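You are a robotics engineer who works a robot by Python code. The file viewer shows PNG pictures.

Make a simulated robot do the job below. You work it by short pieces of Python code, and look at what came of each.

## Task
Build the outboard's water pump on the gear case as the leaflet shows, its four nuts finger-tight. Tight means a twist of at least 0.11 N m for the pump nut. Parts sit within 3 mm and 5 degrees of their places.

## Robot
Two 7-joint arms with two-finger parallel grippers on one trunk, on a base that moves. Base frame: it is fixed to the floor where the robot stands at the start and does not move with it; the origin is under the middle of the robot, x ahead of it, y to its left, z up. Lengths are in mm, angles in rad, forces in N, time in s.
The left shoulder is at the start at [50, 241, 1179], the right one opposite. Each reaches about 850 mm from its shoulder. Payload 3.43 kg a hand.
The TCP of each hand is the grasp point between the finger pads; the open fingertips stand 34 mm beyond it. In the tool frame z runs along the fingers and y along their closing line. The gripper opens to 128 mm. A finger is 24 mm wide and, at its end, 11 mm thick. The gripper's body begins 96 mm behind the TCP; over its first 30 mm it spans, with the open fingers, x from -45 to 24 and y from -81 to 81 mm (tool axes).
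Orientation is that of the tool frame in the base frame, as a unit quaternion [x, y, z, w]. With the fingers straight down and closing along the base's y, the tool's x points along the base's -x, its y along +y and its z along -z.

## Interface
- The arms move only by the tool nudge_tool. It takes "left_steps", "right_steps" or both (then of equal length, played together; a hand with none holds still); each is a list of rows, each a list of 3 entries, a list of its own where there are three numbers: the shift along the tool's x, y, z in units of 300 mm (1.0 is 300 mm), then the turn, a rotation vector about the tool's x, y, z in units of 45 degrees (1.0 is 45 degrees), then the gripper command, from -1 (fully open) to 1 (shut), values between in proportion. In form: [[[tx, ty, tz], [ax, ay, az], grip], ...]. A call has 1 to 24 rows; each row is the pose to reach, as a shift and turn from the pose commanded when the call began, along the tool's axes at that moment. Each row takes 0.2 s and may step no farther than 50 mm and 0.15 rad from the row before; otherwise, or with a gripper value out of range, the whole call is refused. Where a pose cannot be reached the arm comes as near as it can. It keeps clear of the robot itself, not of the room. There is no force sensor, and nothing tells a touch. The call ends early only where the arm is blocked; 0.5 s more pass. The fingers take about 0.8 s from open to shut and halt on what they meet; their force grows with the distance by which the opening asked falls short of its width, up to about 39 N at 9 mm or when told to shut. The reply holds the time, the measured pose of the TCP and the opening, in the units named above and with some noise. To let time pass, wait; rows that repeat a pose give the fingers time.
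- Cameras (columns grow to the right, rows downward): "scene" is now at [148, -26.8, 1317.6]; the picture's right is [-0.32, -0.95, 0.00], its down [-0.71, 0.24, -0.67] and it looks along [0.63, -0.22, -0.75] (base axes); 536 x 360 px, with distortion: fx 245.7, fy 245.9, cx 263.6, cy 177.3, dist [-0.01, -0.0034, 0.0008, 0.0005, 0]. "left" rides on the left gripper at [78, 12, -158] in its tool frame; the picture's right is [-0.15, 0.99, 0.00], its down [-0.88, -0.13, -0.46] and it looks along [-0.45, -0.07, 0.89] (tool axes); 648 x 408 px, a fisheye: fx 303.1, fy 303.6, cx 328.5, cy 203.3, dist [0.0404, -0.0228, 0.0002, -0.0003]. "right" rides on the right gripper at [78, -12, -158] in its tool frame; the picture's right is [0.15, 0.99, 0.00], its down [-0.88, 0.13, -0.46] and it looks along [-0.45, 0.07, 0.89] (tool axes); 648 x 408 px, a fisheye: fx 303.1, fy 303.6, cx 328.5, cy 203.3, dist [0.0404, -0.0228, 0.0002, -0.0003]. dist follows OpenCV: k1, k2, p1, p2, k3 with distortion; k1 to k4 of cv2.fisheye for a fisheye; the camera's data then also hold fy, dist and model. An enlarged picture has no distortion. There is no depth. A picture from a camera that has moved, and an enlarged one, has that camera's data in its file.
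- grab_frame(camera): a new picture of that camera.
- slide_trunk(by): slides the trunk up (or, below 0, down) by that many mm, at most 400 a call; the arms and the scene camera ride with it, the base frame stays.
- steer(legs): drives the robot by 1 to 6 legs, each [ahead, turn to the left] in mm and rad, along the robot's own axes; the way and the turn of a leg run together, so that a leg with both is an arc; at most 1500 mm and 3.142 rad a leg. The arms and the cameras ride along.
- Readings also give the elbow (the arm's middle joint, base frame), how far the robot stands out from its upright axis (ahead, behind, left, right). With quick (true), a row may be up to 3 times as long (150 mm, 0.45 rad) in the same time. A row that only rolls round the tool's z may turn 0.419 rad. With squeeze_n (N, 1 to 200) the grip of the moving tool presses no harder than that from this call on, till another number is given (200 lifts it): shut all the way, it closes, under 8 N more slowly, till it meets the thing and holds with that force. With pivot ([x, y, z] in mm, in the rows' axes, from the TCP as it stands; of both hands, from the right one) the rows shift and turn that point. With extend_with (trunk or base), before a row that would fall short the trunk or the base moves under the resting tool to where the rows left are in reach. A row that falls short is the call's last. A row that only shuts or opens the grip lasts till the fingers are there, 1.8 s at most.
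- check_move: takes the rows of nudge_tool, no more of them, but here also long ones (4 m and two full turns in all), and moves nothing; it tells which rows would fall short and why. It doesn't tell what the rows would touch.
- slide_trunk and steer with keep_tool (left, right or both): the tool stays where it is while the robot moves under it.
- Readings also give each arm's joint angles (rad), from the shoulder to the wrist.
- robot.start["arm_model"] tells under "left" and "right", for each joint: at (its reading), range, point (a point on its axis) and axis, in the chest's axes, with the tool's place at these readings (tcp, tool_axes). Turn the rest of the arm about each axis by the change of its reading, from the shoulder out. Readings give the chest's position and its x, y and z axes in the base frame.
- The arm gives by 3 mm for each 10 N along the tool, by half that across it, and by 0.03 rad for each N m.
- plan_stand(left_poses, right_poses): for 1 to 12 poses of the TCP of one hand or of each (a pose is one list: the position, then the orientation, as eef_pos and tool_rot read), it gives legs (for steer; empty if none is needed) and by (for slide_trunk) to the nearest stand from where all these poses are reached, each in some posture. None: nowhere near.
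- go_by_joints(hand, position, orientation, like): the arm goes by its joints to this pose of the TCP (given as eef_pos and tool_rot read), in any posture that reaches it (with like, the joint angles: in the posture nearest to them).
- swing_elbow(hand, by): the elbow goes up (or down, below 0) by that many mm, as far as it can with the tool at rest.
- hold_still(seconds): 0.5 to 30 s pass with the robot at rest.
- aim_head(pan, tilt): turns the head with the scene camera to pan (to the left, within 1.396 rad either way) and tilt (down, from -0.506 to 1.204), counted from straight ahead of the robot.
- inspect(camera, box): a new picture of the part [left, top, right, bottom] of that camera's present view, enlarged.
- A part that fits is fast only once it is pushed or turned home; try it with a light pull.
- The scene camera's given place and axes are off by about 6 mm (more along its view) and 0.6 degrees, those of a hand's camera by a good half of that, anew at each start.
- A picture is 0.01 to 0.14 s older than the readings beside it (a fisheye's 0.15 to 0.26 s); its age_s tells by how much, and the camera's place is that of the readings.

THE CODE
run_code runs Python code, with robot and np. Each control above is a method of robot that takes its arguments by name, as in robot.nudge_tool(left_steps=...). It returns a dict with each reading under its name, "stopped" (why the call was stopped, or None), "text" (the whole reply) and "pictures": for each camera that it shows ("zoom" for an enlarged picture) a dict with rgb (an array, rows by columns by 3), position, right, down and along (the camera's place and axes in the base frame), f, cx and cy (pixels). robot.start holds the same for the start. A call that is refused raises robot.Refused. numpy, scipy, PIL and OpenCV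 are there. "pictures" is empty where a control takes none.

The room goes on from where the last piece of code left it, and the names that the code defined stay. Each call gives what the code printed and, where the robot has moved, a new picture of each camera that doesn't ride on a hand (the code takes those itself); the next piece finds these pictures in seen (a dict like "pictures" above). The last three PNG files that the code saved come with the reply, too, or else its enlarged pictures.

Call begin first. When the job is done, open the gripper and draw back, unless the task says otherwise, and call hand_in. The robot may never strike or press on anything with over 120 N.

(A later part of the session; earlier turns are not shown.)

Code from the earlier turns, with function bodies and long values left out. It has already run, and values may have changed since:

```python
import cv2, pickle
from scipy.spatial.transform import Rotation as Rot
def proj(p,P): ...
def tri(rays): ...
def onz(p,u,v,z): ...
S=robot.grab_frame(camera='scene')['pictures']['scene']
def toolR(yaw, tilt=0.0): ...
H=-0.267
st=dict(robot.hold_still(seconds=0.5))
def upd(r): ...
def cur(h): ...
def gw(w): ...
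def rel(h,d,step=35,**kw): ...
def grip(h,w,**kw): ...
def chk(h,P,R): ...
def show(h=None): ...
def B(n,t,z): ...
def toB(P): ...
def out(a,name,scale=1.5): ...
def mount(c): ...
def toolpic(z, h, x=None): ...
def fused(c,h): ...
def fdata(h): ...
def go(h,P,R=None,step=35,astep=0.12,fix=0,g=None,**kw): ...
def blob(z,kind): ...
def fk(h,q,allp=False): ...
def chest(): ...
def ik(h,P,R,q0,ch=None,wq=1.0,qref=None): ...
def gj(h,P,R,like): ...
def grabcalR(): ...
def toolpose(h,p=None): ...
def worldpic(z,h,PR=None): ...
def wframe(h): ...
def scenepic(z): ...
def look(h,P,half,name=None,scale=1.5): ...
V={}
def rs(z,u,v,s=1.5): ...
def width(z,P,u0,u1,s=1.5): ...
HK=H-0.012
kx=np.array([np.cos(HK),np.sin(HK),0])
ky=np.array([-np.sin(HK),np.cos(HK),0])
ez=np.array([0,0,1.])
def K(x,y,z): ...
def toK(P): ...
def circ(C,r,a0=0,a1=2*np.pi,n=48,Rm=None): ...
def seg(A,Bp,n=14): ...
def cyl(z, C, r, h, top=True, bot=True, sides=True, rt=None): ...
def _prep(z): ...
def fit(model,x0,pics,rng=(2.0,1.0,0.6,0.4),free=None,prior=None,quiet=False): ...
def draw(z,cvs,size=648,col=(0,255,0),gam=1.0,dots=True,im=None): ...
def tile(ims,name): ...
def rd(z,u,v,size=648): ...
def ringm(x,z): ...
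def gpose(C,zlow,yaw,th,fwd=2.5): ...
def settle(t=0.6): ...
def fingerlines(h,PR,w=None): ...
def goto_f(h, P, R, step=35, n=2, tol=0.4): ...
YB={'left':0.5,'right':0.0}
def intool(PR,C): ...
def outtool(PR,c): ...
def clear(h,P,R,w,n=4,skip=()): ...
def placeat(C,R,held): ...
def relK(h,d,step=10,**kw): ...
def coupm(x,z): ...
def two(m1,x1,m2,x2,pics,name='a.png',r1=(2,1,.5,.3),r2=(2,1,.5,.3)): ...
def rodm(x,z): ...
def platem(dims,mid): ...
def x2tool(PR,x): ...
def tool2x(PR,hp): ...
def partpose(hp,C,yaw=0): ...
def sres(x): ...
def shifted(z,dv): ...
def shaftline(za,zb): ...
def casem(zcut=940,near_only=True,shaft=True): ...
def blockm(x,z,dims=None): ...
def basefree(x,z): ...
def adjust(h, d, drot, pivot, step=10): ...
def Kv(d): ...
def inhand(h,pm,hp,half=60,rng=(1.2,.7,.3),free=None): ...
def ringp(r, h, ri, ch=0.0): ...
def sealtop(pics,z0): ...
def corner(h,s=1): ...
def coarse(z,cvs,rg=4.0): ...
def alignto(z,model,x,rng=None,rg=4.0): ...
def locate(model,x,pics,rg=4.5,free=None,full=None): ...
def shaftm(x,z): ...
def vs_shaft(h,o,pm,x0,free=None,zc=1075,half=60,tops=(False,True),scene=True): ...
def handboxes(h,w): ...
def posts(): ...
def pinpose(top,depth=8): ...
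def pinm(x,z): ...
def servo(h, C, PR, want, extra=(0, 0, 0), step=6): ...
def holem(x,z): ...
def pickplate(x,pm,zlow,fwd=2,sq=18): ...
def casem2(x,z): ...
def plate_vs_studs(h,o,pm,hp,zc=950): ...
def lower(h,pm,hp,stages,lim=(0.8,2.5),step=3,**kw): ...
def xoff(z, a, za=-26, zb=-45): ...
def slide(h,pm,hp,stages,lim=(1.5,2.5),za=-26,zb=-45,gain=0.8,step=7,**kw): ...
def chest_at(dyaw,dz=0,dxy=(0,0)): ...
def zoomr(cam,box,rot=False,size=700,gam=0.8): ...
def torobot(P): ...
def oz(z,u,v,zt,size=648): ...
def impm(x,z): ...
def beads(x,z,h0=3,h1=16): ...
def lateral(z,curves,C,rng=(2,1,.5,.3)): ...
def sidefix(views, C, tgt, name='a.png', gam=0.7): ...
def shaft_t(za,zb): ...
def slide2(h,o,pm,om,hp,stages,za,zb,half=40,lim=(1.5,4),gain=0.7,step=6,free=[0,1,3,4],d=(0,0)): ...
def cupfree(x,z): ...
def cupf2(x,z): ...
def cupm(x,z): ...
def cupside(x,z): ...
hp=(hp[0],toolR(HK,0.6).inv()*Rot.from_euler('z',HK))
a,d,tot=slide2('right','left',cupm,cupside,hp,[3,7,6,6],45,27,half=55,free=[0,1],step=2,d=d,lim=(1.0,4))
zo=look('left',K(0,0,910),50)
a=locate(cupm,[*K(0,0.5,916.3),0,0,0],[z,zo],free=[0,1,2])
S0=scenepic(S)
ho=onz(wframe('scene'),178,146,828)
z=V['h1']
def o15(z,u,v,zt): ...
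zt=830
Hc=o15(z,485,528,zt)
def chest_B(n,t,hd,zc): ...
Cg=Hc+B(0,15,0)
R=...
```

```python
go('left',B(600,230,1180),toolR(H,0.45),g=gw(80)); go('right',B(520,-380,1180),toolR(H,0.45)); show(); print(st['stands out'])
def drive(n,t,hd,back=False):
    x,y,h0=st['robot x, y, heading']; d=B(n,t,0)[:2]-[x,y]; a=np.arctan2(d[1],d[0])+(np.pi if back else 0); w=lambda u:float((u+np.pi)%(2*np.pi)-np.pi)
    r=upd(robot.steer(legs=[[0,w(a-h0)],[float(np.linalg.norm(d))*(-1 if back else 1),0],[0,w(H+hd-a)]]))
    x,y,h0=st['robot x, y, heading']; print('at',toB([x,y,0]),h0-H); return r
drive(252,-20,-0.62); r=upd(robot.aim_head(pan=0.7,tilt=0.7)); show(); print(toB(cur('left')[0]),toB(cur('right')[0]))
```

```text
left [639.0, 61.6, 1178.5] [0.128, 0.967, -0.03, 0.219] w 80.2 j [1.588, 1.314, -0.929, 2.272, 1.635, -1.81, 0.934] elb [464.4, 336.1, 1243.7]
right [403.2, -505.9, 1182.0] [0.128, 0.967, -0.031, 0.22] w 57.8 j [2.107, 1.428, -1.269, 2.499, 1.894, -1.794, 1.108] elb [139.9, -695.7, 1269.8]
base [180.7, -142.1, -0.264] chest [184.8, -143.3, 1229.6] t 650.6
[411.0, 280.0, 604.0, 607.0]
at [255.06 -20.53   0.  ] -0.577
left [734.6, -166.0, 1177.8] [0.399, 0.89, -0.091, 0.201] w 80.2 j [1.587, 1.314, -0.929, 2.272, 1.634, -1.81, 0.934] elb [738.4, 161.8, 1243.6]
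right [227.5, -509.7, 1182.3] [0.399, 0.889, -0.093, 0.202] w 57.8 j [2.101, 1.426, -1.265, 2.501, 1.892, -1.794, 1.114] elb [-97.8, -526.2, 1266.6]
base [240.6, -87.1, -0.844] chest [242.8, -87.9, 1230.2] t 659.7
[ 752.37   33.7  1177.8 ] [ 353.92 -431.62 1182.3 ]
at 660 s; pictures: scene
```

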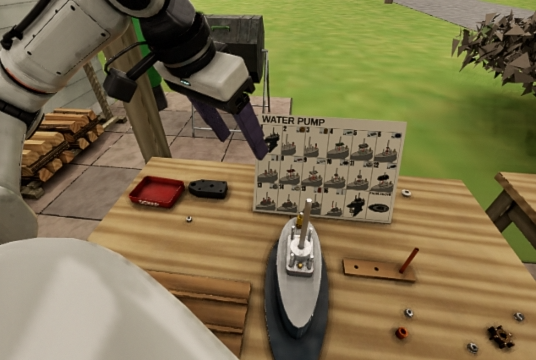

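```python
thh=0.45
go('left',B(800,230,1120),toolR(H-1.0,thh)); r=upd(robot.slide_trunk(by=-80))
Cg=Hc+B(0,21,0); P,R=gpose(Cg,806,H-np.pi/2,thh,fwd=0)
print(chk('left',P+[0,0,45],R),chk('left',P,R))
go('left',B(900,230,980),R,g=gw(84)); go('left',P+[0,0,90],R,step=25); print(goto_f('left',P+[0,0,42],R,n=1,step=15)); settle(); show('left')
def housem(x,z):
    Rm=(Rot.from_euler('z',HK)*Rot.from_rotvec(np.array(x[3:6])/50)).as_matrix() if len(x)<7 else None
    return None
def mkhouse(yaw0):
    def m(x,z):
        Rm=(Rot.from_euler('z',HK)*Rot.from_rotvec(np.array(x[3:6])/50)*Rot.from_euler('z',yaw0)).as_matrix(); C=np.array(x[:3])
        cv=[circ([0,0,0],6.9,n=30),circ([-63.8,0,0],8.9,n=40)]+[circ([36*sx,20*sy,0],4.5,n=24) for sx in(-1,1) for sy in(-1,1)]
        return [C+c@Rm.T for c in cv]
    return m
hm90=mkhouse(-np.pi/2); hm=mkhouse(0)
z=look('left',Hc+B(0,16,0),75); x=locate(hm90,[*Hc,0,0,0.6],[z],free=[0,1,5]); x=fit(hm90,x,[z],free=[0,1,2,5],rng=(.8,.4)); print(toB(x[:3]),x[3:])
out(draw(z,hm90(x,z)+fingerlines('left',z['tool']),size=800,gam=0.7),'a.png',1)
```

```text
every row is in reach every row is in reach
(array([0.38, 0.36, 2.44]), array([ 0.04, -0.14,  0.19]))
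left [1011.8, -54.3, 885.2] [0.774, 0.593, -0.175, 0.136] w 83.8 j [1.288, 1.204, -1.29, 0.73, 1.939, -1.471, -1.517] elb [752.7, 131.0, 1119.5]
base [240.6, -87.1, -0.844] chest [243.3, -85.8, 1149.8] t 667.5
  fit median res 0.16, used 0.95
  fit median res 0.05, used 1.00
[987.02 190.76 832.13] [0.   0.   0.72]
at 668 s; pictures: scene, a.png
```

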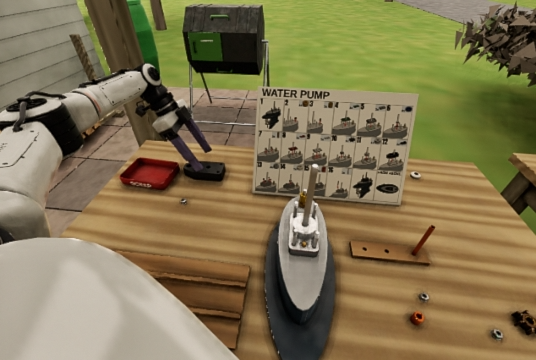

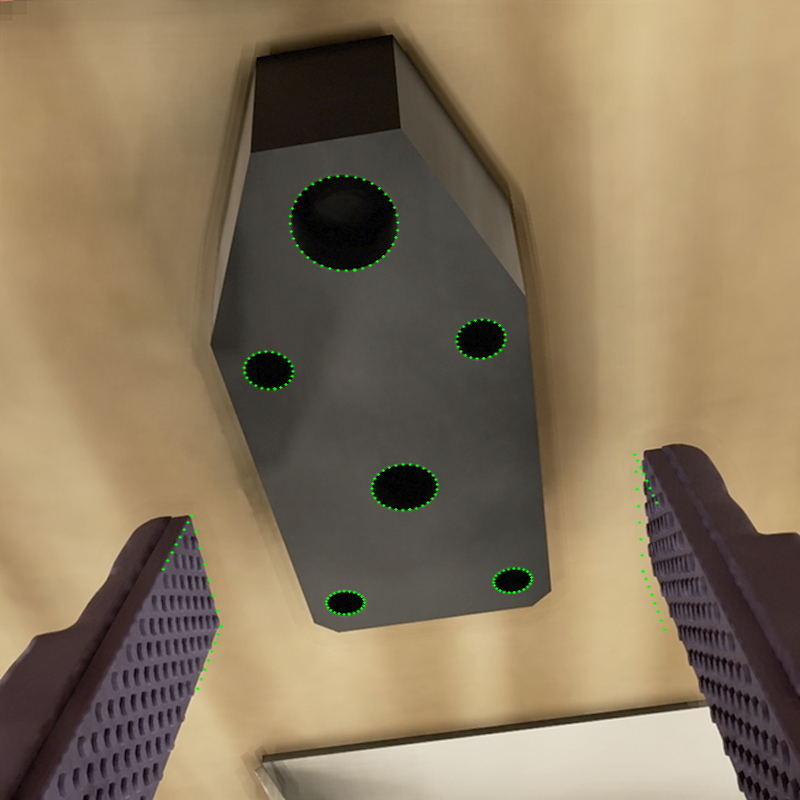

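```python
Pf,Rf=gpose(K(-21,0,0),903,HK,thh,fwd=0); print(clear('left',Pf,Rf,58))
Hc=x[:3].copy(); yh=HK+x[5]/50-np.pi/2
P,R=gpose(Hc-21*np.array([np.cos(yh),np.sin(yh),0]),Hc[2]-24,yh,thh,fwd=0); P=P-R.apply([0,YB['left'],0])
print(goto_f('left',P+[0,0,15],R,step=10,n=1)); print(goto_f('left',P,R,step=5,n=1)); print(grip('left',0,squeeze_n=35)); settle()
z0=look('left',Hc+B(0,16,0),75); x0=locate(hm90,x,[z0],free=[0,1,5]); x0=fit(hm90,x0,[z0],rng=(.8,.4)); print(toB(x0[:3]),x0[3:]); hp=x2tool(z0['tool'],x0); print(hp[0])
rel('left',[0,0,10],step=4); rel('left',[0,0,50],step=15); settle()
a,sl,z=inhand('left',hm90,hp,half=85); hp=x2tool(z['tool'],a); hp=(hp[0],hp[1]*Rot.from_euler('z',-np.pi/2))
out(draw(z,hm90(a,z),gam=0.7),'a.png',1); show('left')
```

```text
[(5.0, 'stud-1+1', 'tip+1'), (5.0, 'stud-1-1', 'tip-1'), (5.1, 'stud-1+1', 'fin+1'), (5.1, 'stud-1-1', 'fin-1')]
(array([-0.02,  0.35,  1.03]), array([ 0.09, -0.2 ,  0.09]))
(array([ 0.98, -0.43, -1.61]), array([ 0.  , -0.16,  0.06]))
58.1
  fit median res 0.06, used 1.00
  fit median res 0.04, used 1.00
[988.18 190.83 831.76] [-0.35 -0.06  0.52]
[-17.91   0.82  21.12]
  at [260.89 294.18 891.93] [-0.5   0.15  0.55] slip [ 0.01  0.1   0.09  0.02 -0.05 -0.01]
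left [1008.6, -52.5, 902.8] [0.775, 0.591, -0.18, 0.134] w 58.1 j [1.293, 1.216, -1.251, 0.749, 1.918, -1.51, -1.499] elb [752.6, 135.0, 1127.2]
base [240.6, -87.1, -0.844] chest [243.4, -87.9, 1155.3] t 675.5
at 676 s; pictures: scene, a.png
```

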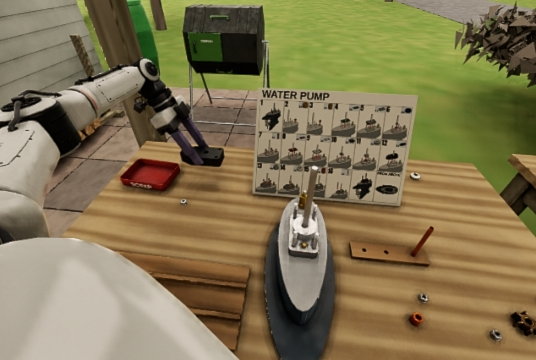

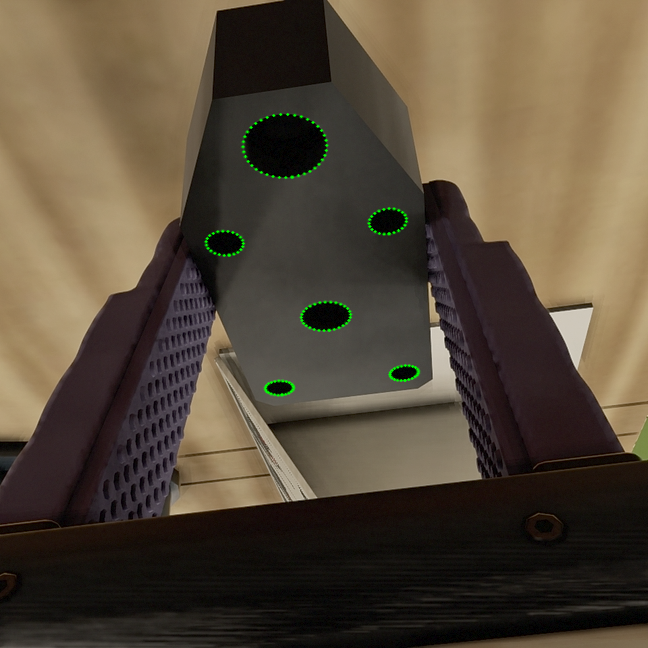

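```python
go('left',B(930,230,1000),step=25); go('left',B(800,130,1110),toolR(H-0.9,thh),step=30)
r=upd(robot.slide_trunk(by=55)); x_,y_,hd=st['robot x, y, heading']
r=upd(robot.steer(legs=[[0,float(H-0.02-hd)]])); r=upd(robot.aim_head(pan=-0.15,tilt=0.9)); show(); print(toB(cur('right')[0]),toB(cur('left')[0]))
P,R=partpose(hp,K(0,0.7,1112))
for zt in(1112,980,928):
    P1,R1=partpose(hp,K(0,0,zt)); print(zt,[c for c in clear('left',P1,R1,58,n=30) if c[1]=='shaft'][:3],ik('left',P1,R1,np.array([1.7,0.3,-1.4,1.8,1.2,-1.6,1.5])))
go('right',B(722,-300,1115),toolR(H+1.57,0.75),g=-1)
go('left',B(690,50,1160),R); go('left',P+[0,0,15],R,step=25); print(goto_f('left',P,R,step=10,n=1)); settle(); show()
z=look('left',K(-10,0,1090),75); zo=look('right',K(-15,0,1080),80)
a=fit(hm,tool2x(z['tool'],hp),[z],rng=(.8,.4)); print(toK(a[:3]),a[3:])
tile([draw(z,hm(a,z)+shaftm(K(0,0.7,1065),z),gam=0.7),draw(zo,hm(a,zo)+shaftm(K(0,0.7,1065),zo),gam=0.7)],'a.png')
```

```text
left [723.3, 211.5, 1166.9] [0.292, 0.93, -0.065, 0.213] w 58.1 j [1.611, 1.651, -1.002, 2.032, 1.805, -1.665, 0.119] elb [438.6, 429.8, 1222.3]
right [452.0, -455.0, 1156.9] [0.14, 0.965, -0.034, 0.219] w 57.8 j [2.065, 1.433, -1.243, 2.513, 1.88, -1.785, 1.114] elb [185.3, -637.5, 1243.7]
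base [241.4, -87.1, -0.285] chest [243.1, -87.4, 1209.3] t 683.7
[ 556.03 -319.62 1156.9 ] [ 641.87  394.84 1166.9 ]
1112 [(34.4, 'shaft', 'tip+1'), (35.6, 'shaft', 'tip-1'), (69.4, 'shaft', 'fin+1')] (array([ 1.79,  0.  , -1.38,  1.64,  1.35, -1.78,  1.6 ]), 0.003213428138969884)
980 [(22.2, 'shaft', 'tip+1'), (23.8, 'shaft', 'tip-1'), (26.7, 'shaft', 'fin+1')] (array([ 1.56,  0.02, -1.57,  1.73,  1.11, -1.63,  1.7 ]), 0.0025957293237778966)
928 [(19.9, 'shaft', 'body'), (22.2, 'shaft', 'tip+1'), (23.8, 'shaft', 'tip-1')] (array([ 1.46,  0.02, -1.65,  1.71,  1.01, -1.57,  1.72]), 0.0031950112546301804)
go err left [ 5.76 -0.08 -1.4 ] 0.007
go err left [-4.1   1.   -3.27] 0.004
(array([-2.27, -1.83,  2.45]), array([ 0.53, -0.12,  0.17]))
left [643.1, -283.0, 1125.1] [0.136, 0.966, -0.027, 0.219] w 58.1 j [1.878, 0.007, -1.464, 1.634, 1.44, -1.695, 1.62] elb [635.6, 30.7, 1305.6]
right [616.2, -479.6, 1114.8] [-0.564, 0.741, 0.22, 0.292] w 127.7 j [1.682, 1.166, -1.475, 1.527, 2.302, -1.485, -1.18] elb [280.4, -636.7, 1231.6]
base [241.4, -87.1, -0.285] chest [242.7, -87.2, 1211.6] t 693.2
  fit median res 0.05, used 1.00
[  -1.89   -1.48 1114.98] [0.38 0.03 0.12]
at 693 s; pictures: scene, a.png
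```

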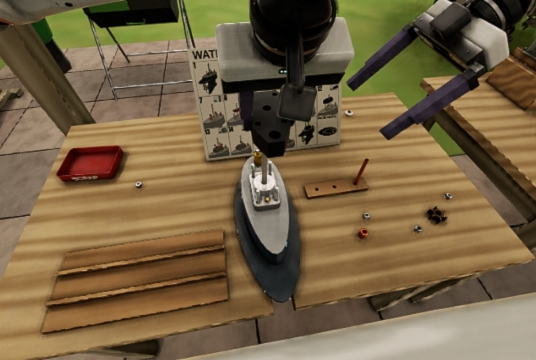

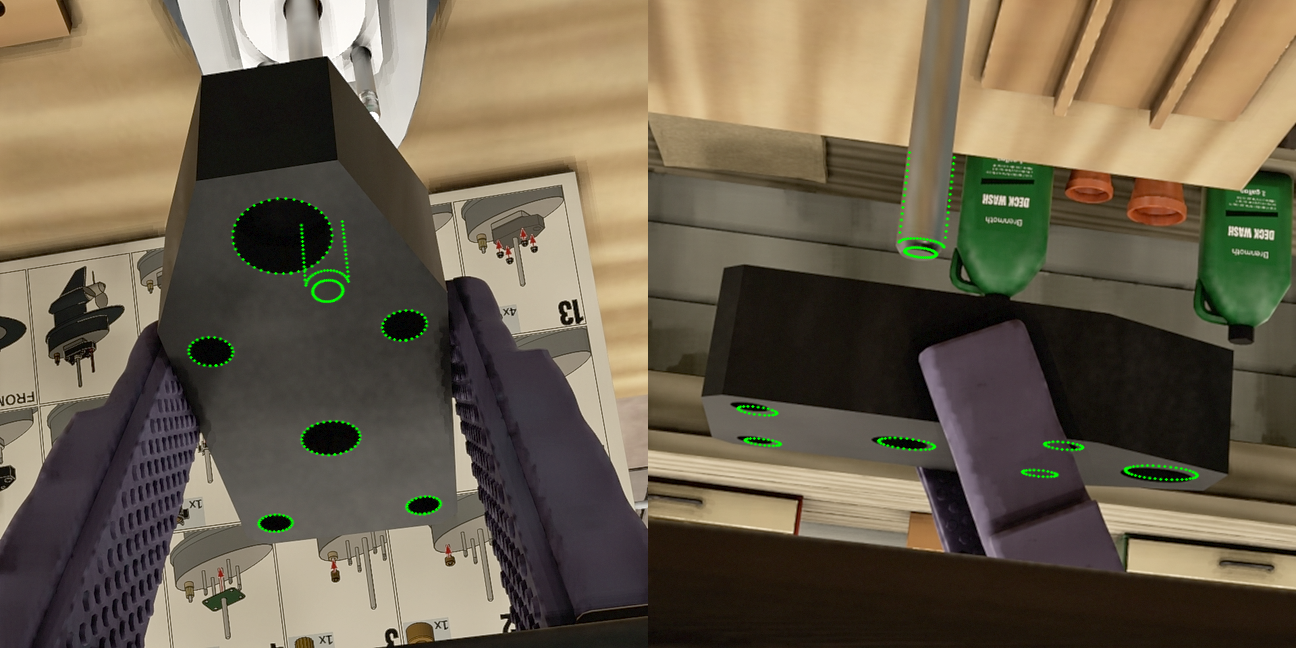

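```python
def hsides(x,z):
    # outline edges of the housing that are vertical, outermost in this view
    Rm=(Rot.from_euler('z',HK)*Rot.from_rotvec(np.array(x[3:6])/50)).as_matrix(); C=np.array(x[:3])
    dv=C-z['position']; e=np.cross(dv,ez); e/=np.linalg.norm(e)
    T=[C+Rm@[u,s*v,0] for u,v in[(47,24.3),(42,29),(-44,29),(-78.8,12.2)] for s in(-1,1)]; cv=[]
    for s in(-1,1):
        t=max(T,key=lambda t:s*((t-z['position'])@e)/((t-z['position'])[:2]@dv[:2])); cv.append(seg(t-3*Rm[:,2],t-28*Rm[:,2]))
    return cv
def house_off(own_rng,obs_rng,sc_rng,name='a.png'):
    xx=tool2x(toolpose('left'),hp); z=look('left',xx[:3]-15*kx,75); a=fit(hm,tool2x(z['tool'],hp),[z],rng=(.8,.4),quiet=True); C=a[:3]
    print('at',toK(C),a[3:],'slip',a-tool2x(z['tool'],hp))
    A=[];bb=[];ims=[]
    for cam,rg in[('left',own_rng),('right',obs_rng),('scene',sc_rng)]:
        if rg is None: continue
        zp=z if cam=='left' else look(cam,C-15*kx-10*ez,75)
        zt_=look(cam,[C[0],C[1],np.mean(rg)],35)
        pc=hm(a,zp) if cam!='right' else hsides(a,zp)
        if cam=='scene': 
            s0=coarse(zp,pc,3); pc=[c+s0 for c in pc]
        else: s0=np.zeros(3)
        e,yp=lateral(zp,pc,C); yp2=yp+s0@e; tc=shaft_t(*rg)(zt_,C); e,yt=lateral(zt_,tc,C,rng=(3.5,2,.7,.3))
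        A.append([e@kx,e@ky]); bb.append(yt-yp2)
        ims.append(np.vstack([draw(zt_,[c+yt*e for c in tc],gam=0.7,size=300)[:,:300] if False else cv2.resize(draw(zt_,[c+yt*e for c in tc],gam=0.7,size=400),(480,int(400*480/draw(zt_,[],size=400).shape[1])))[:400],cv2.resize(draw(zp,[c+yp*e for c in pc],gam=0.7,size=480),(480,int(480*480/draw(zp,[],size=480).shape[1])))]))
    A=np.array(A); d=np.linalg.lstsq(A,np.array(bb),rcond=None)[0]; print('lateral',np.array(bb),'res',A@d-bb,'move',d); tile(ims,name); return a,d
relK('left',[1.8,2.0,-12]); settle()
a,d=house_off((955,930),(1060,1035),(1000,965))
```

```text
at [   0.66    0.16 1102.83] [ 0.37  0.   -0.39] slip [ 0.03 -0.01 -0.04 -0.1   0.05 -0.03]
lateral [-1.26 -1.88 -2.1 ] res [-0.5   0.04  0.5 ] move [-1.92  1.95]
at 695 s; pictures: scene, a.png
```

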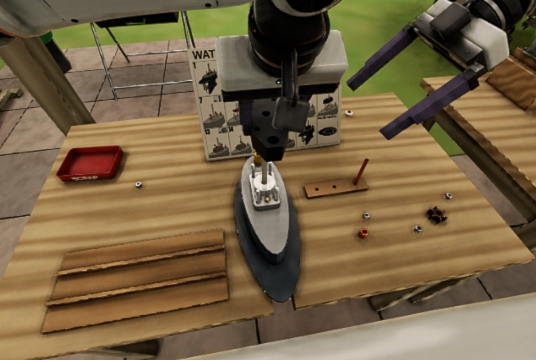

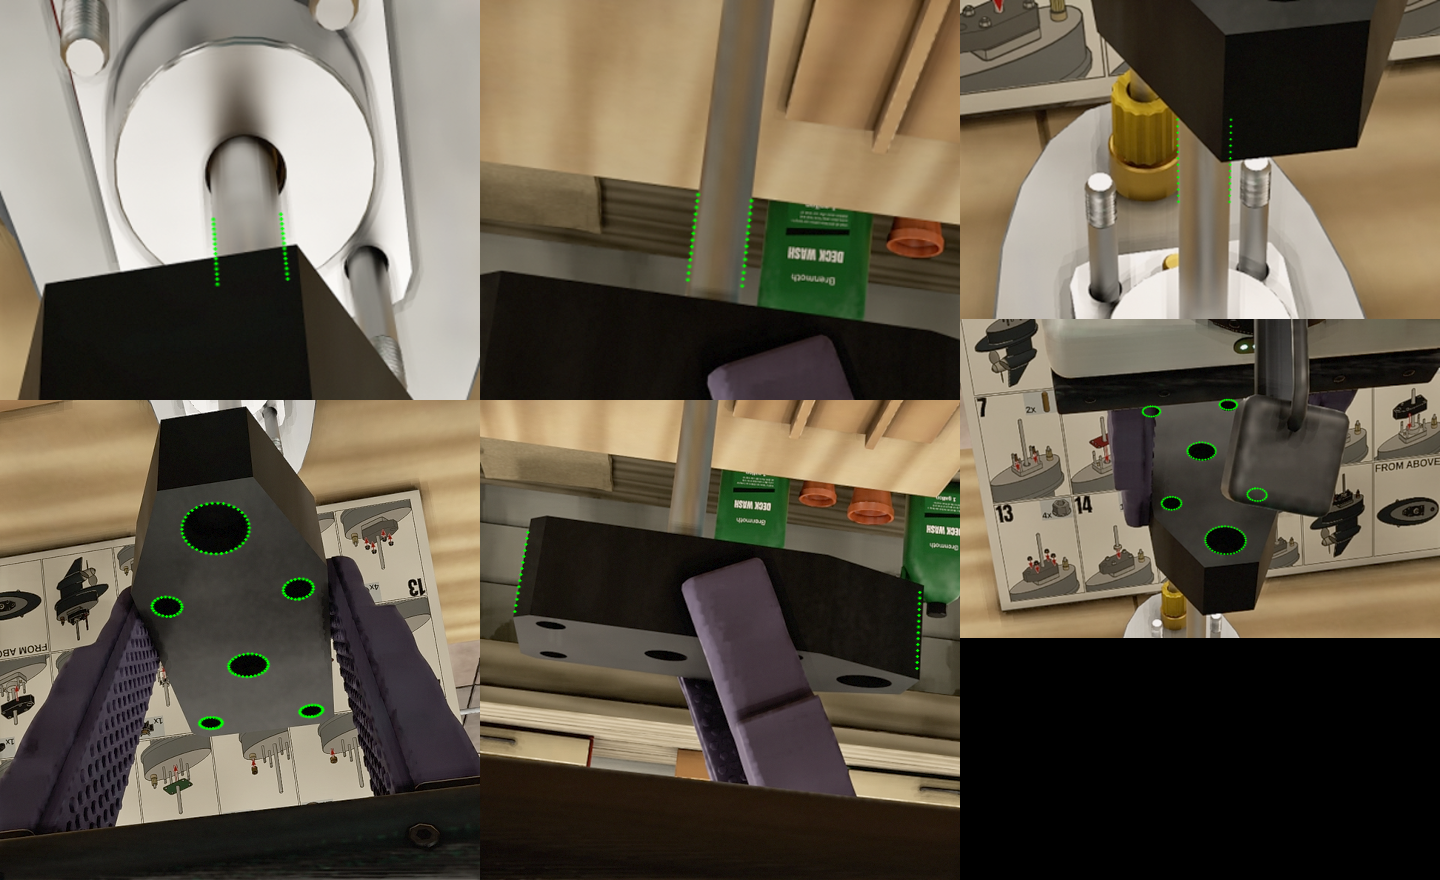

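```python
adjust('left',Kv([-1.9,1.7,-9]),np.array([-a[3],-a[4],-a[5]])/50*0.6,a[:3]); relK('left',[0,0,-11],step=4); settle()
a,d=house_off((935,920),(1045,1020),(970,935))
```

```text
at [  -0.94    3.37 1083.19] [-0.14  0.21  0.08] slip [ 0.06 -0.01 -0.05 -0.09  0.04 -0.02]
lateral [-1.8   0.4   0.36] res [ 1.08 -0.07 -1.09] move [0.3  0.69]
at 697 s; pictures: scene, a.png
```

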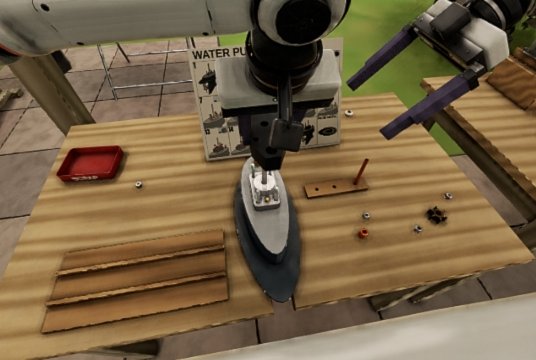

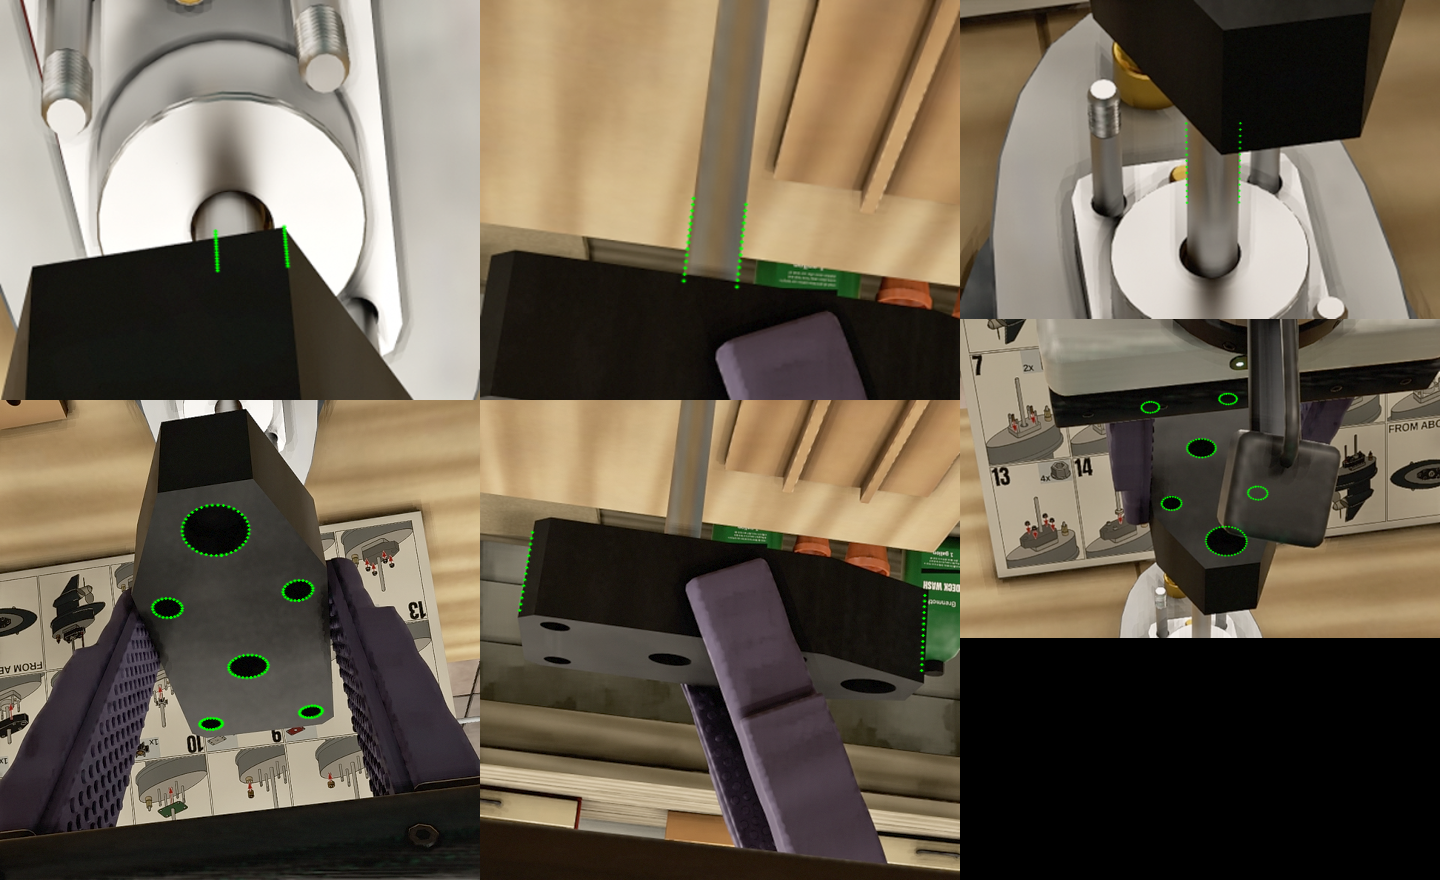

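```python
relK('left',[0.35,-0.7,-6],step=3); settle(0.5); a,sl,z=inhand('left',hm,hp,half=85)
a,sl,z,tot=lower('left',hm,hp,[6,7,8],lim=(1.0,1.5),step=2,half=85)
z2=look('left',a[:3],20)
tile([draw(z,hm(a,z),gam=0.7),draw(z2,[],gam=0.7)],'a.png')
```

```text
at [  -1.44    2.74 1077.12] [-0.11  0.25  0.05] slip [-0.07  0.02  0.06 -0.07  0.08 -0.04]
  at [  -0.7     1.78 1071.01] [-0.11  0.24  0.06] slip [-0.07  0.02  0.06 -0.08  0.07 -0.04]
  at [  -0.25    3.54 1065.26] [-0.12  0.21  0.08] slip [-0.05  0.01  0.03 -0.07  0.07 -0.04]
  at [  -2.08    1.5  1055.77] [-0.1   0.27  0.09] slip [-0.1   0.03  0.08 -0.06  0.09 -0.04]
at 703 s; pictures: scene, a.png
```

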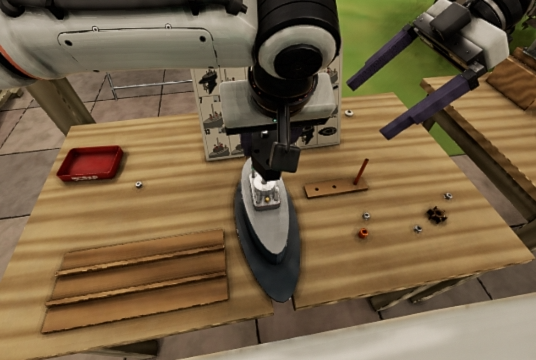

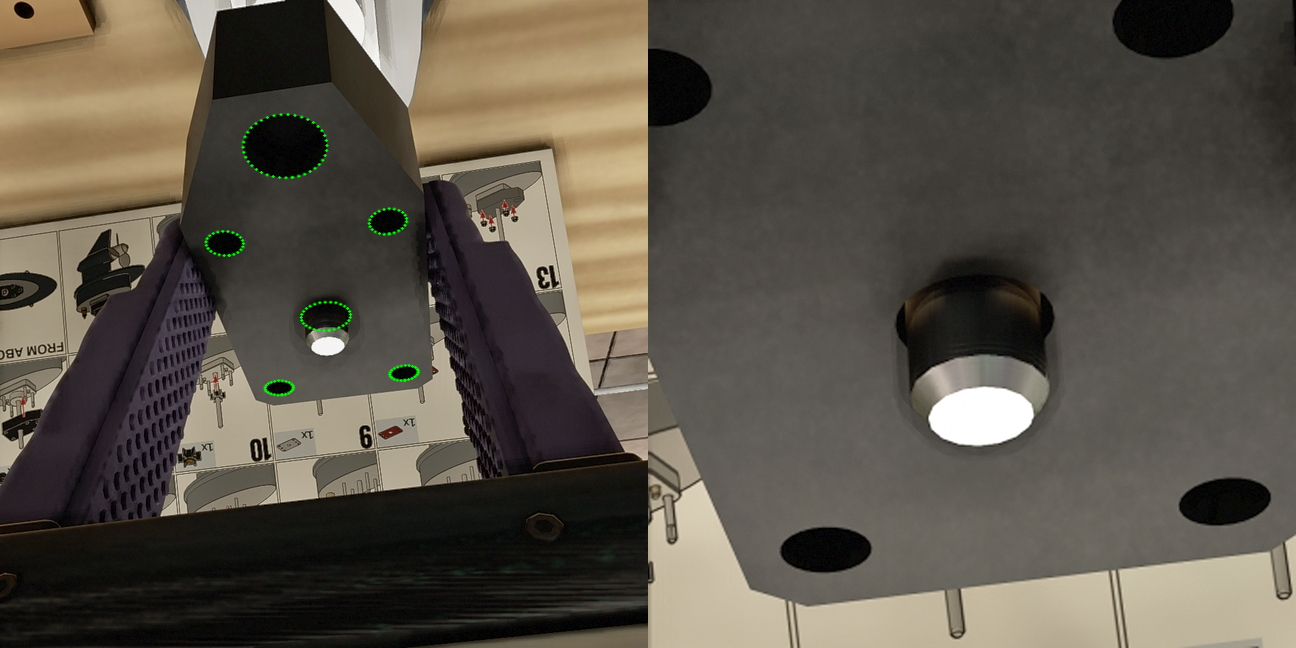

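```python
a,d,tot=slide2('left','right',hm,hsides,hp,[22,20],26,8,half=85,free=None,step=5,lim=(1.0,1.5))
go('right',B(722,-290,1020),toolR(H+1.57,0.75))
a,d,tot=slide2('left','right',hm,hsides,hp,[18,16],26,8,half=85,free=None,step=5,lim=(1.0,1.5),d=d)
```

```text
at [  -0.37    1.85 1034.89] [-0.12  0.21  0.05] slip [-0.08  0.02  0.07 -0.05  0.08 -0.05]
lateral [0.26 1.02] move [ 1.03 -0.36]
  at [  -0.13    2.63 1014.24] [-0.08  0.27  0.1 ] slip [-0.07  0.03  0.06 -0.04  0.08 -0.04]
lateral [0.63 0.14] move [ 0.16 -0.65]
  at [ -1.36   0.96 996.78] [-0.14  0.2   0.07] slip [-0.04  0.01  0.06 -0.07  0.07 -0.04]
lateral [-0.3  -1.75] move [-1.78  0.47]
  at [ -2.29   1.4  980.15] [-0.09  0.19  0.08] slip [-0.02  0.01  0.03 -0.05  0.07 -0.04]
lateral [ 0.38 -1.93] move [-1.93 -0.19]
at 712 s; pictures: scene, a.png
```

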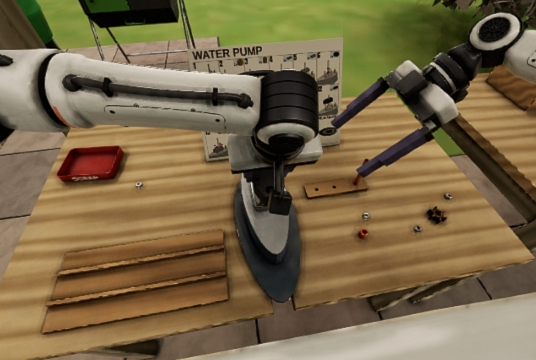

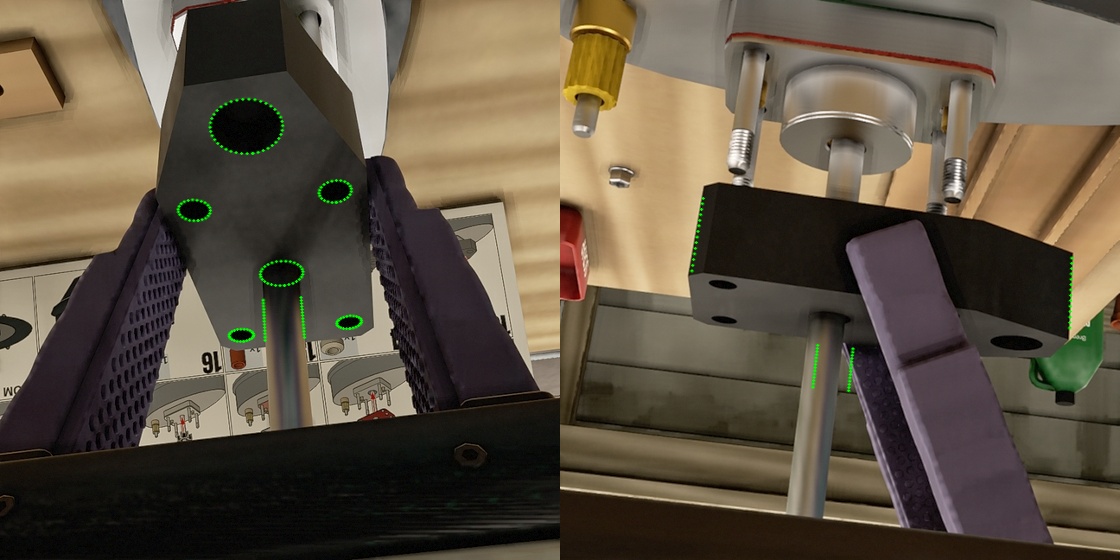

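```python
def house_studs():
    xx=tool2x(toolpose('left'),hp); z=look('left',xx[:3]-10*kx,75); a=fit(hm,tool2x(z['tool'],hp),[z],rng=(.8,.4),quiet=True); C=a[:3]
    zo=look('right',K(-10,0,toK(C)[2]-25),72)
    e1,yp1=lateral(z,hm(a,z),C); tc1=shaft_t(C[2]+45,C[2]+20)(z,C); e1,yt1=lateral(z,tc1,C)
    pc=hsides(a,zo); e2,yp2=lateral(zo,pc,C)
    tc2=sum([cyl(zo,C*[1,1,0]+Kv([36*sx,-20,920]),3.85,16,top=False,bot=False) for sx in(-1,1)],[])+shaft_t(936,922)(zo,C); e2,yt2=lateral(zo,tc2,C,rng=(2.5,1.2,.6,.3))
    A=np.array([[e1@kx,e1@ky],[e2@kx,e2@ky]]); d=np.linalg.solve(A,[yt1-yp1,yt2-yp2]); print('at',toK(C),a[3:],'move',d)
    tile([draw(z,hm(a,z)+[c+yt1*e1 for c in tc1],gam=0.7),draw(zo,[c+yp2*e2 for c in pc]+[c+yt2*e2 for c in tc2],gam=0.7)],'a.png'); return a,d
a,d=house_studs()
```

```text
at [ -2.29   1.41 980.15] [-0.16  0.17  0.08] move [-1.42 -0.11]
at 712 s; pictures: a.png
```

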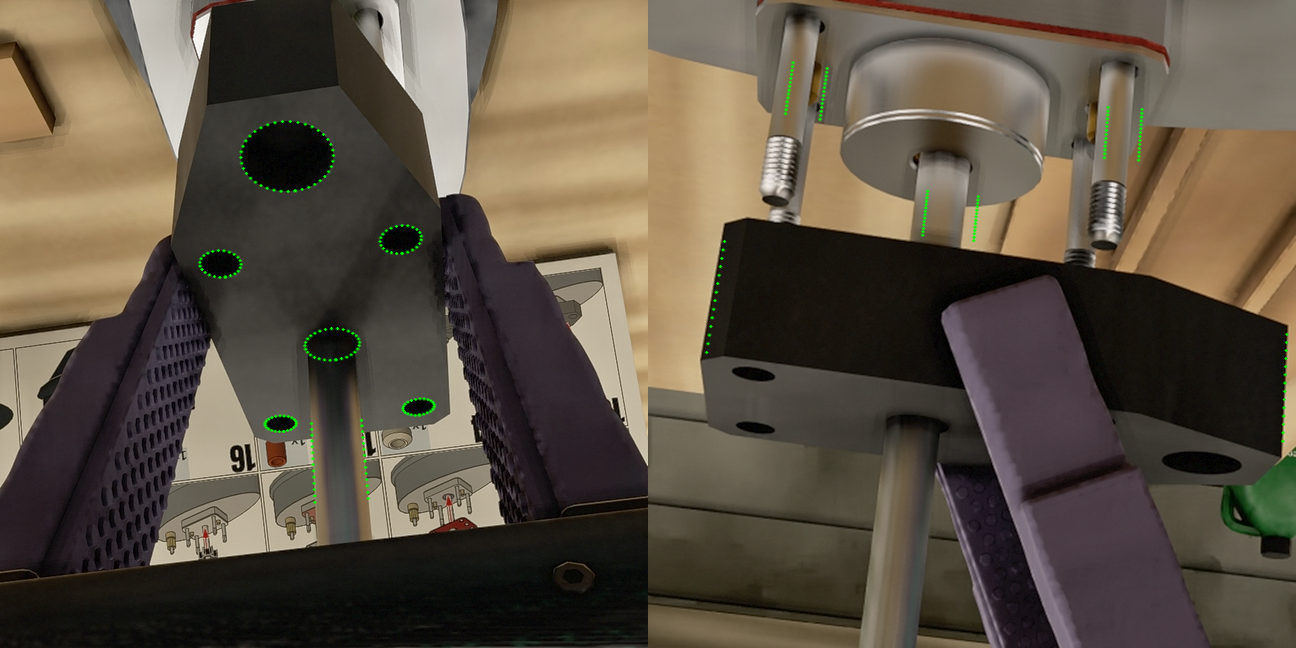

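```python
def lateral(z,curves,C,rng=None,rg=4.5):
    dv=np.array(C)-z['position']; e=np.cross(dv,ez); e/=np.linalg.norm(e)
    gx,gy=_prep(z); P=np.vstack(curves)
    tg=np.vstack([np.gradient(proj(z,c),axis=0) for c in curves]); tg/=np.linalg.norm(tg,axis=1)[:,None]+1e-9; nr=np.c_[-tg[:,1],tg[:,0]]
    ys=np.arange(-rg,rg+.01,0.1); sc=[]; Hh,W=gx.shape[:2]
    for y in ys:
        uv=proj(z,P+y*e); X=np.clip(uv[:,0].round().astype(int),0,W-1); Y=np.clip(uv[:,1].round().astype(int),0,Hh-1)
        sc.append(np.minimum(np.linalg.norm(gx[Y,X]*nr[:,0,None]+gy[Y,X]*nr[:,1,None],axis=1),0.6).sum())
    y0=ys[int(np.argmax(np.convolve(sc,[1,2,1],'same')))]
    y=fit(lambda y,zz:[c+y[0]*e for c in curves],[y0],[z],rng=(.6,.35),quiet=True); return e,y[0]
a,d=house_studs()
```

```text
at [ -2.23   1.41 980.11] [-0.17  0.16  0.08] move [ 0.71 -0.31]
at 712 s; pictures: a.png
```

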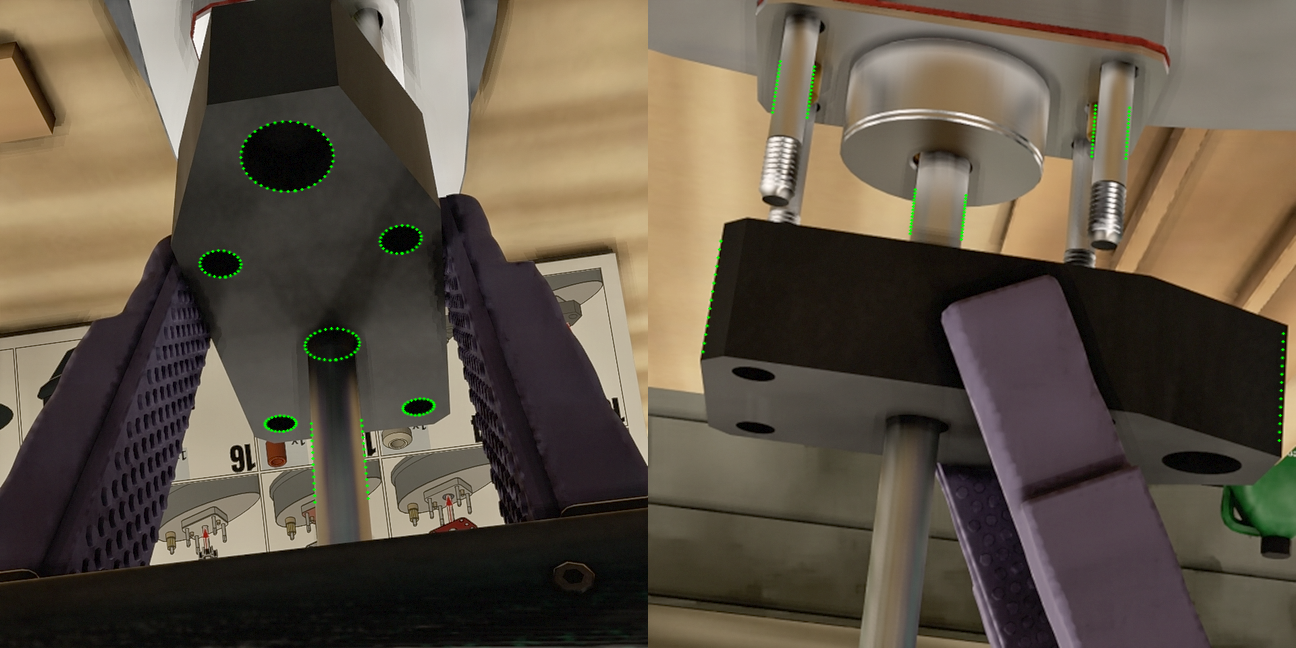

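```python
relK('left',[1.1,-0.3,-4],step=2); settle(0.5); a,d=house_studs()
z0_=toK(a[:3])[2]
a,sl,z,tot=lower('left',hm,hp,[5,6,10,8,8,7],lim=(0.9,1.2),step=2,half=85); print(z0_-tot)
zo=look('right',K(-10,0,915),72); tile([draw(z,[],gam=0.7),draw(zo,[],gam=0.7)],'b.png')
```

```text
at [ -0.15   1.36 977.05] [-0.2   0.25  0.08] move [-0.94  0.56]
  at [  0.98   1.17 972.48] [-0.07  0.24  0.1 ] slip [-0.08  0.03  0.1  -0.03  0.09 -0.05]
  at [ -0.24   1.9  965.91] [-0.18  0.23  0.11] slip [-0.03  0.01  0.07 -0.06  0.06 -0.04]
  at [  0.7    1.71 956.13] [0.01 0.24 0.08] slip [ 0.   -0.    0.04 -0.05  0.06 -0.04]
  at [ -1.42   1.06 947.31] [-0.03  0.23  0.02] slip [-0.05  0.01  0.09 -0.07  0.06 -0.05]
  at [ -0.05   2.13 940.23] [-0.09  0.15  0.09] slip [ 0.01  0.01  0.12 -0.12 -0.02 -0.04]
  at [ -0.25   1.83 932.52] [-0.37  0.14  0.09] slip [-0.1  -0.01  0.2  -0.4  -0.02 -0.08]
933.0515519306532
at 723 s; pictures: scene, a.png, b.png
```

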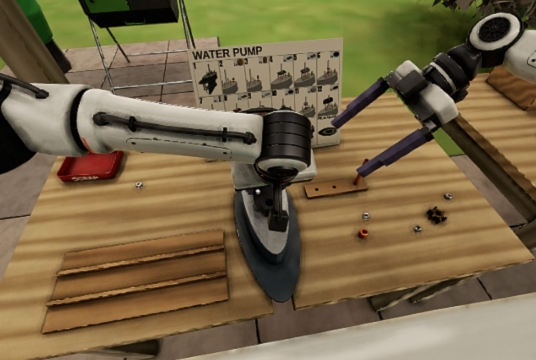

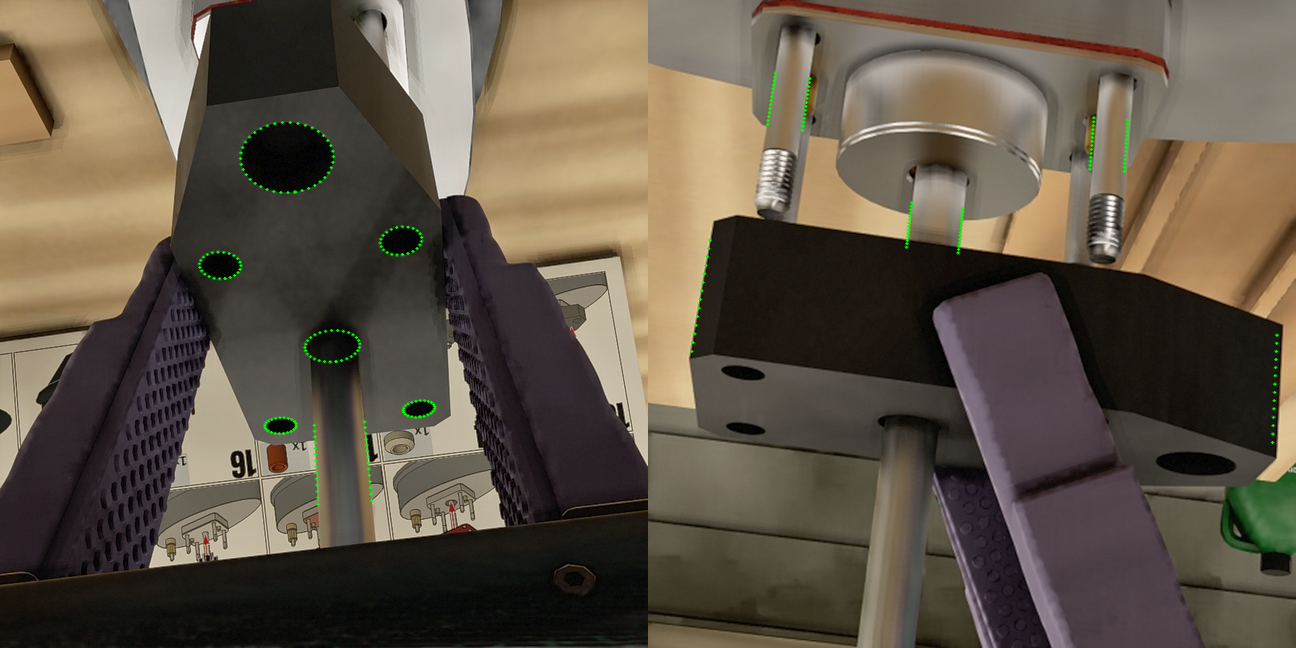

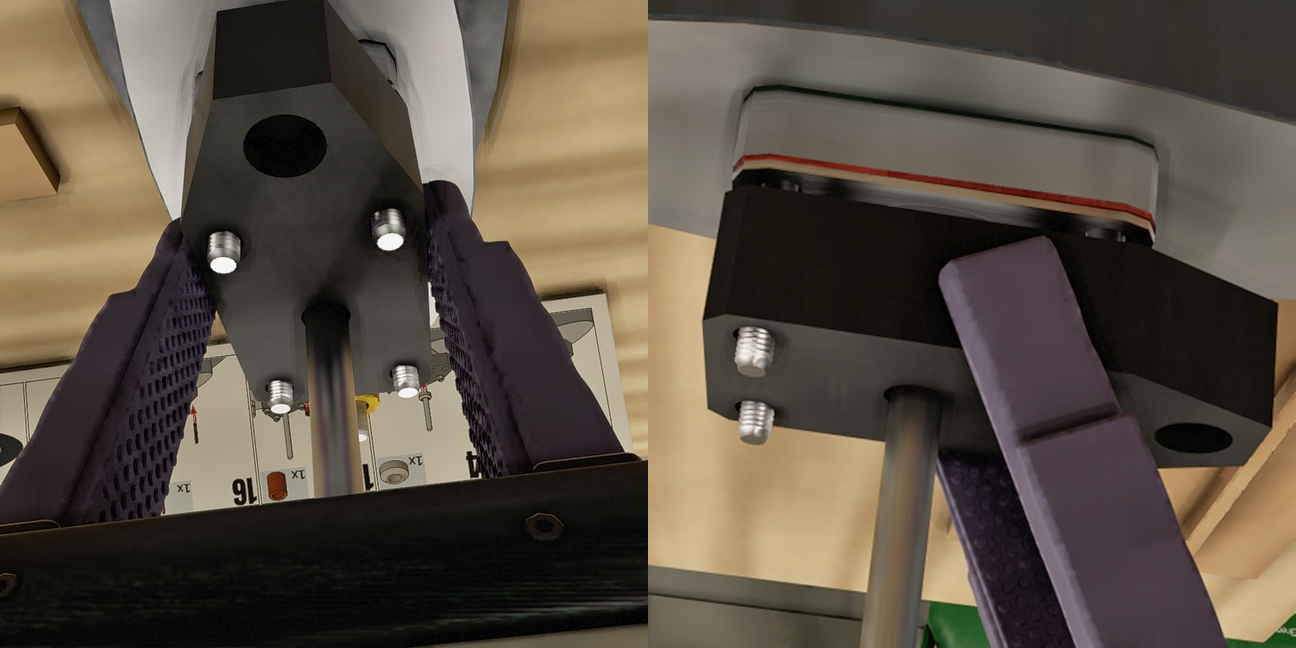

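```python
a,sl,z,tot=lower('left',hm,hp,[5,3.5],lim=(0.9,1.5),step=1.5,half=85)
print(grip('left',72)); settle(0.5); relK('left',[-3,0,45],step=10); relK('left',[-45,0,15],step=15); settle()
zo=look('right',K(-10,0,910),62); z=look('left',K(-15,0,927),65)
a=locate(hm,[*K(0,1,927),0,0,0],[z],free=[0,1]); a=fit(hm,a,[z],rng=(.8,.4)); print(toK(a[:3]),a[3:])
tile([draw(z,hm(a,z),gam=0.7),draw(zo,[],gam=0.7)],'a.png')
```

```text
at [  0.36   1.7  927.17] [-0.11  0.06  0.09] slip [-0.08 -0.04  0.1  -0.09  0.02 -0.09]
  at [ -0.41   1.36 926.9 ] [-0.19 -0.26  0.14] slip [-0.23  0.07  0.33 -0.02  0.02 -0.07]
71.6
  fit median res 0.10, used 0.87
  fit median res 0.05, used 0.89
[  0.66   0.72 927.79] [-0.22 -0.26  0.19]
at 730 s; pictures: scene, a.png
```

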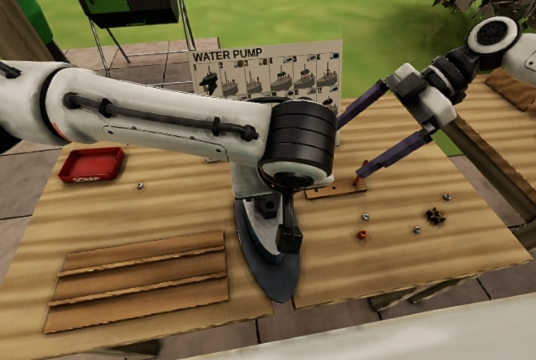

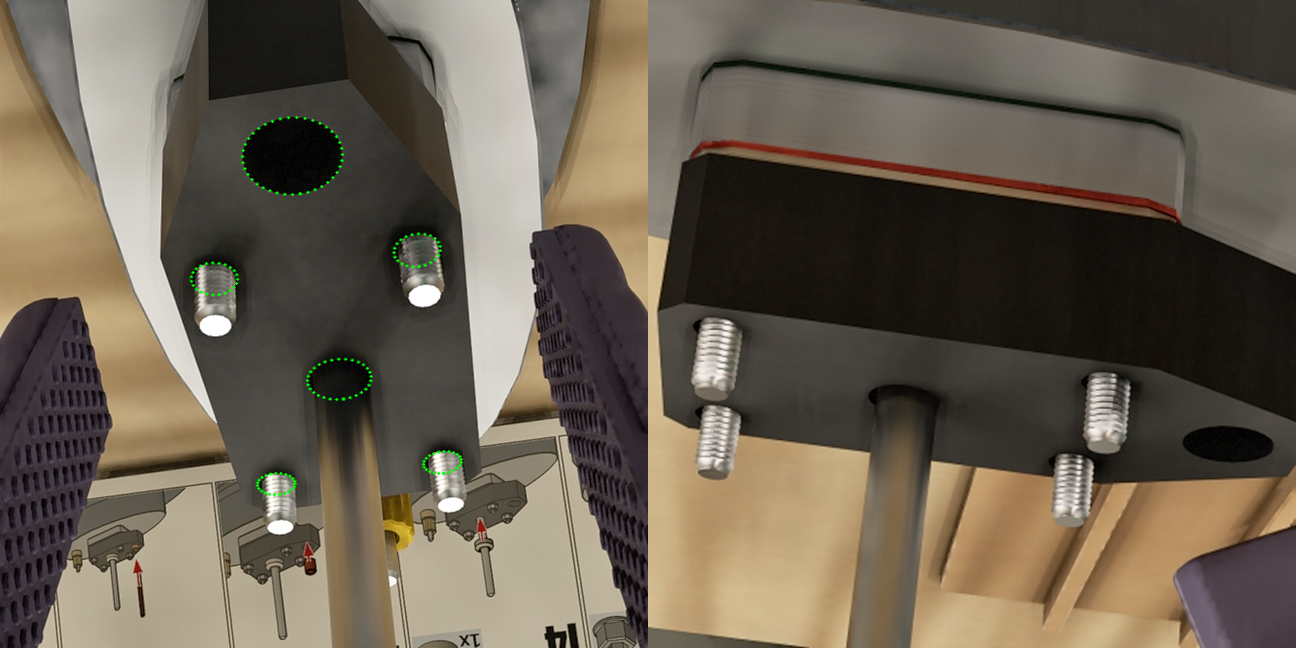

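```python
go('left',B(640,120,1060),toolR(H-0.8,0.6),g=-1)
n1=onz(V['l2'],316/1.5,551/1.5,809); n2=onz(V['l2'],251/1.5,690/1.5,809); n3=onz(V['l1'],394/1.5,941/1.5,809); n4=onz(V['r2'],208/1.5,568/1.5,809)
print([toB(n) for n in(n1,n2,n3,n4)])
go('right',B(640,-340,1000),toolR(H+0.3,0.4),g=gw(44)); go('right',n1+B(-15,0,75),toolR(H,0.6)); settle(); V['n1']=look('right',n1,18)
go('right',n1+B(0,0,75),toolR(H,0.0)); settle(); V['n2']=look('right',n1,18); show('right')
tile([draw(V[k],[]) for k in('n1','n2')],'a.png')
```

```text
[array([ 652.09, -355.19,  809.  ]), array([ 594.47, -469.66,  809.  ]), array([ 669.1 , -602.68,  809.  ]), array([861.45, 228.74, 809.  ])]
right [533.4, -515.8, 884.2] [0.133, 0.991, 0.002, 0.0] w 43.7 j [1.412, 1.189, -1.716, 1.955, 1.403, -1.319, 0.773] elb [267.7, -640.6, 1196.5]
base [241.4, -87.1, -0.285] chest [243.1, -87.0, 1219.6] t 739.7
at 740 s; pictures: scene, a.png
```

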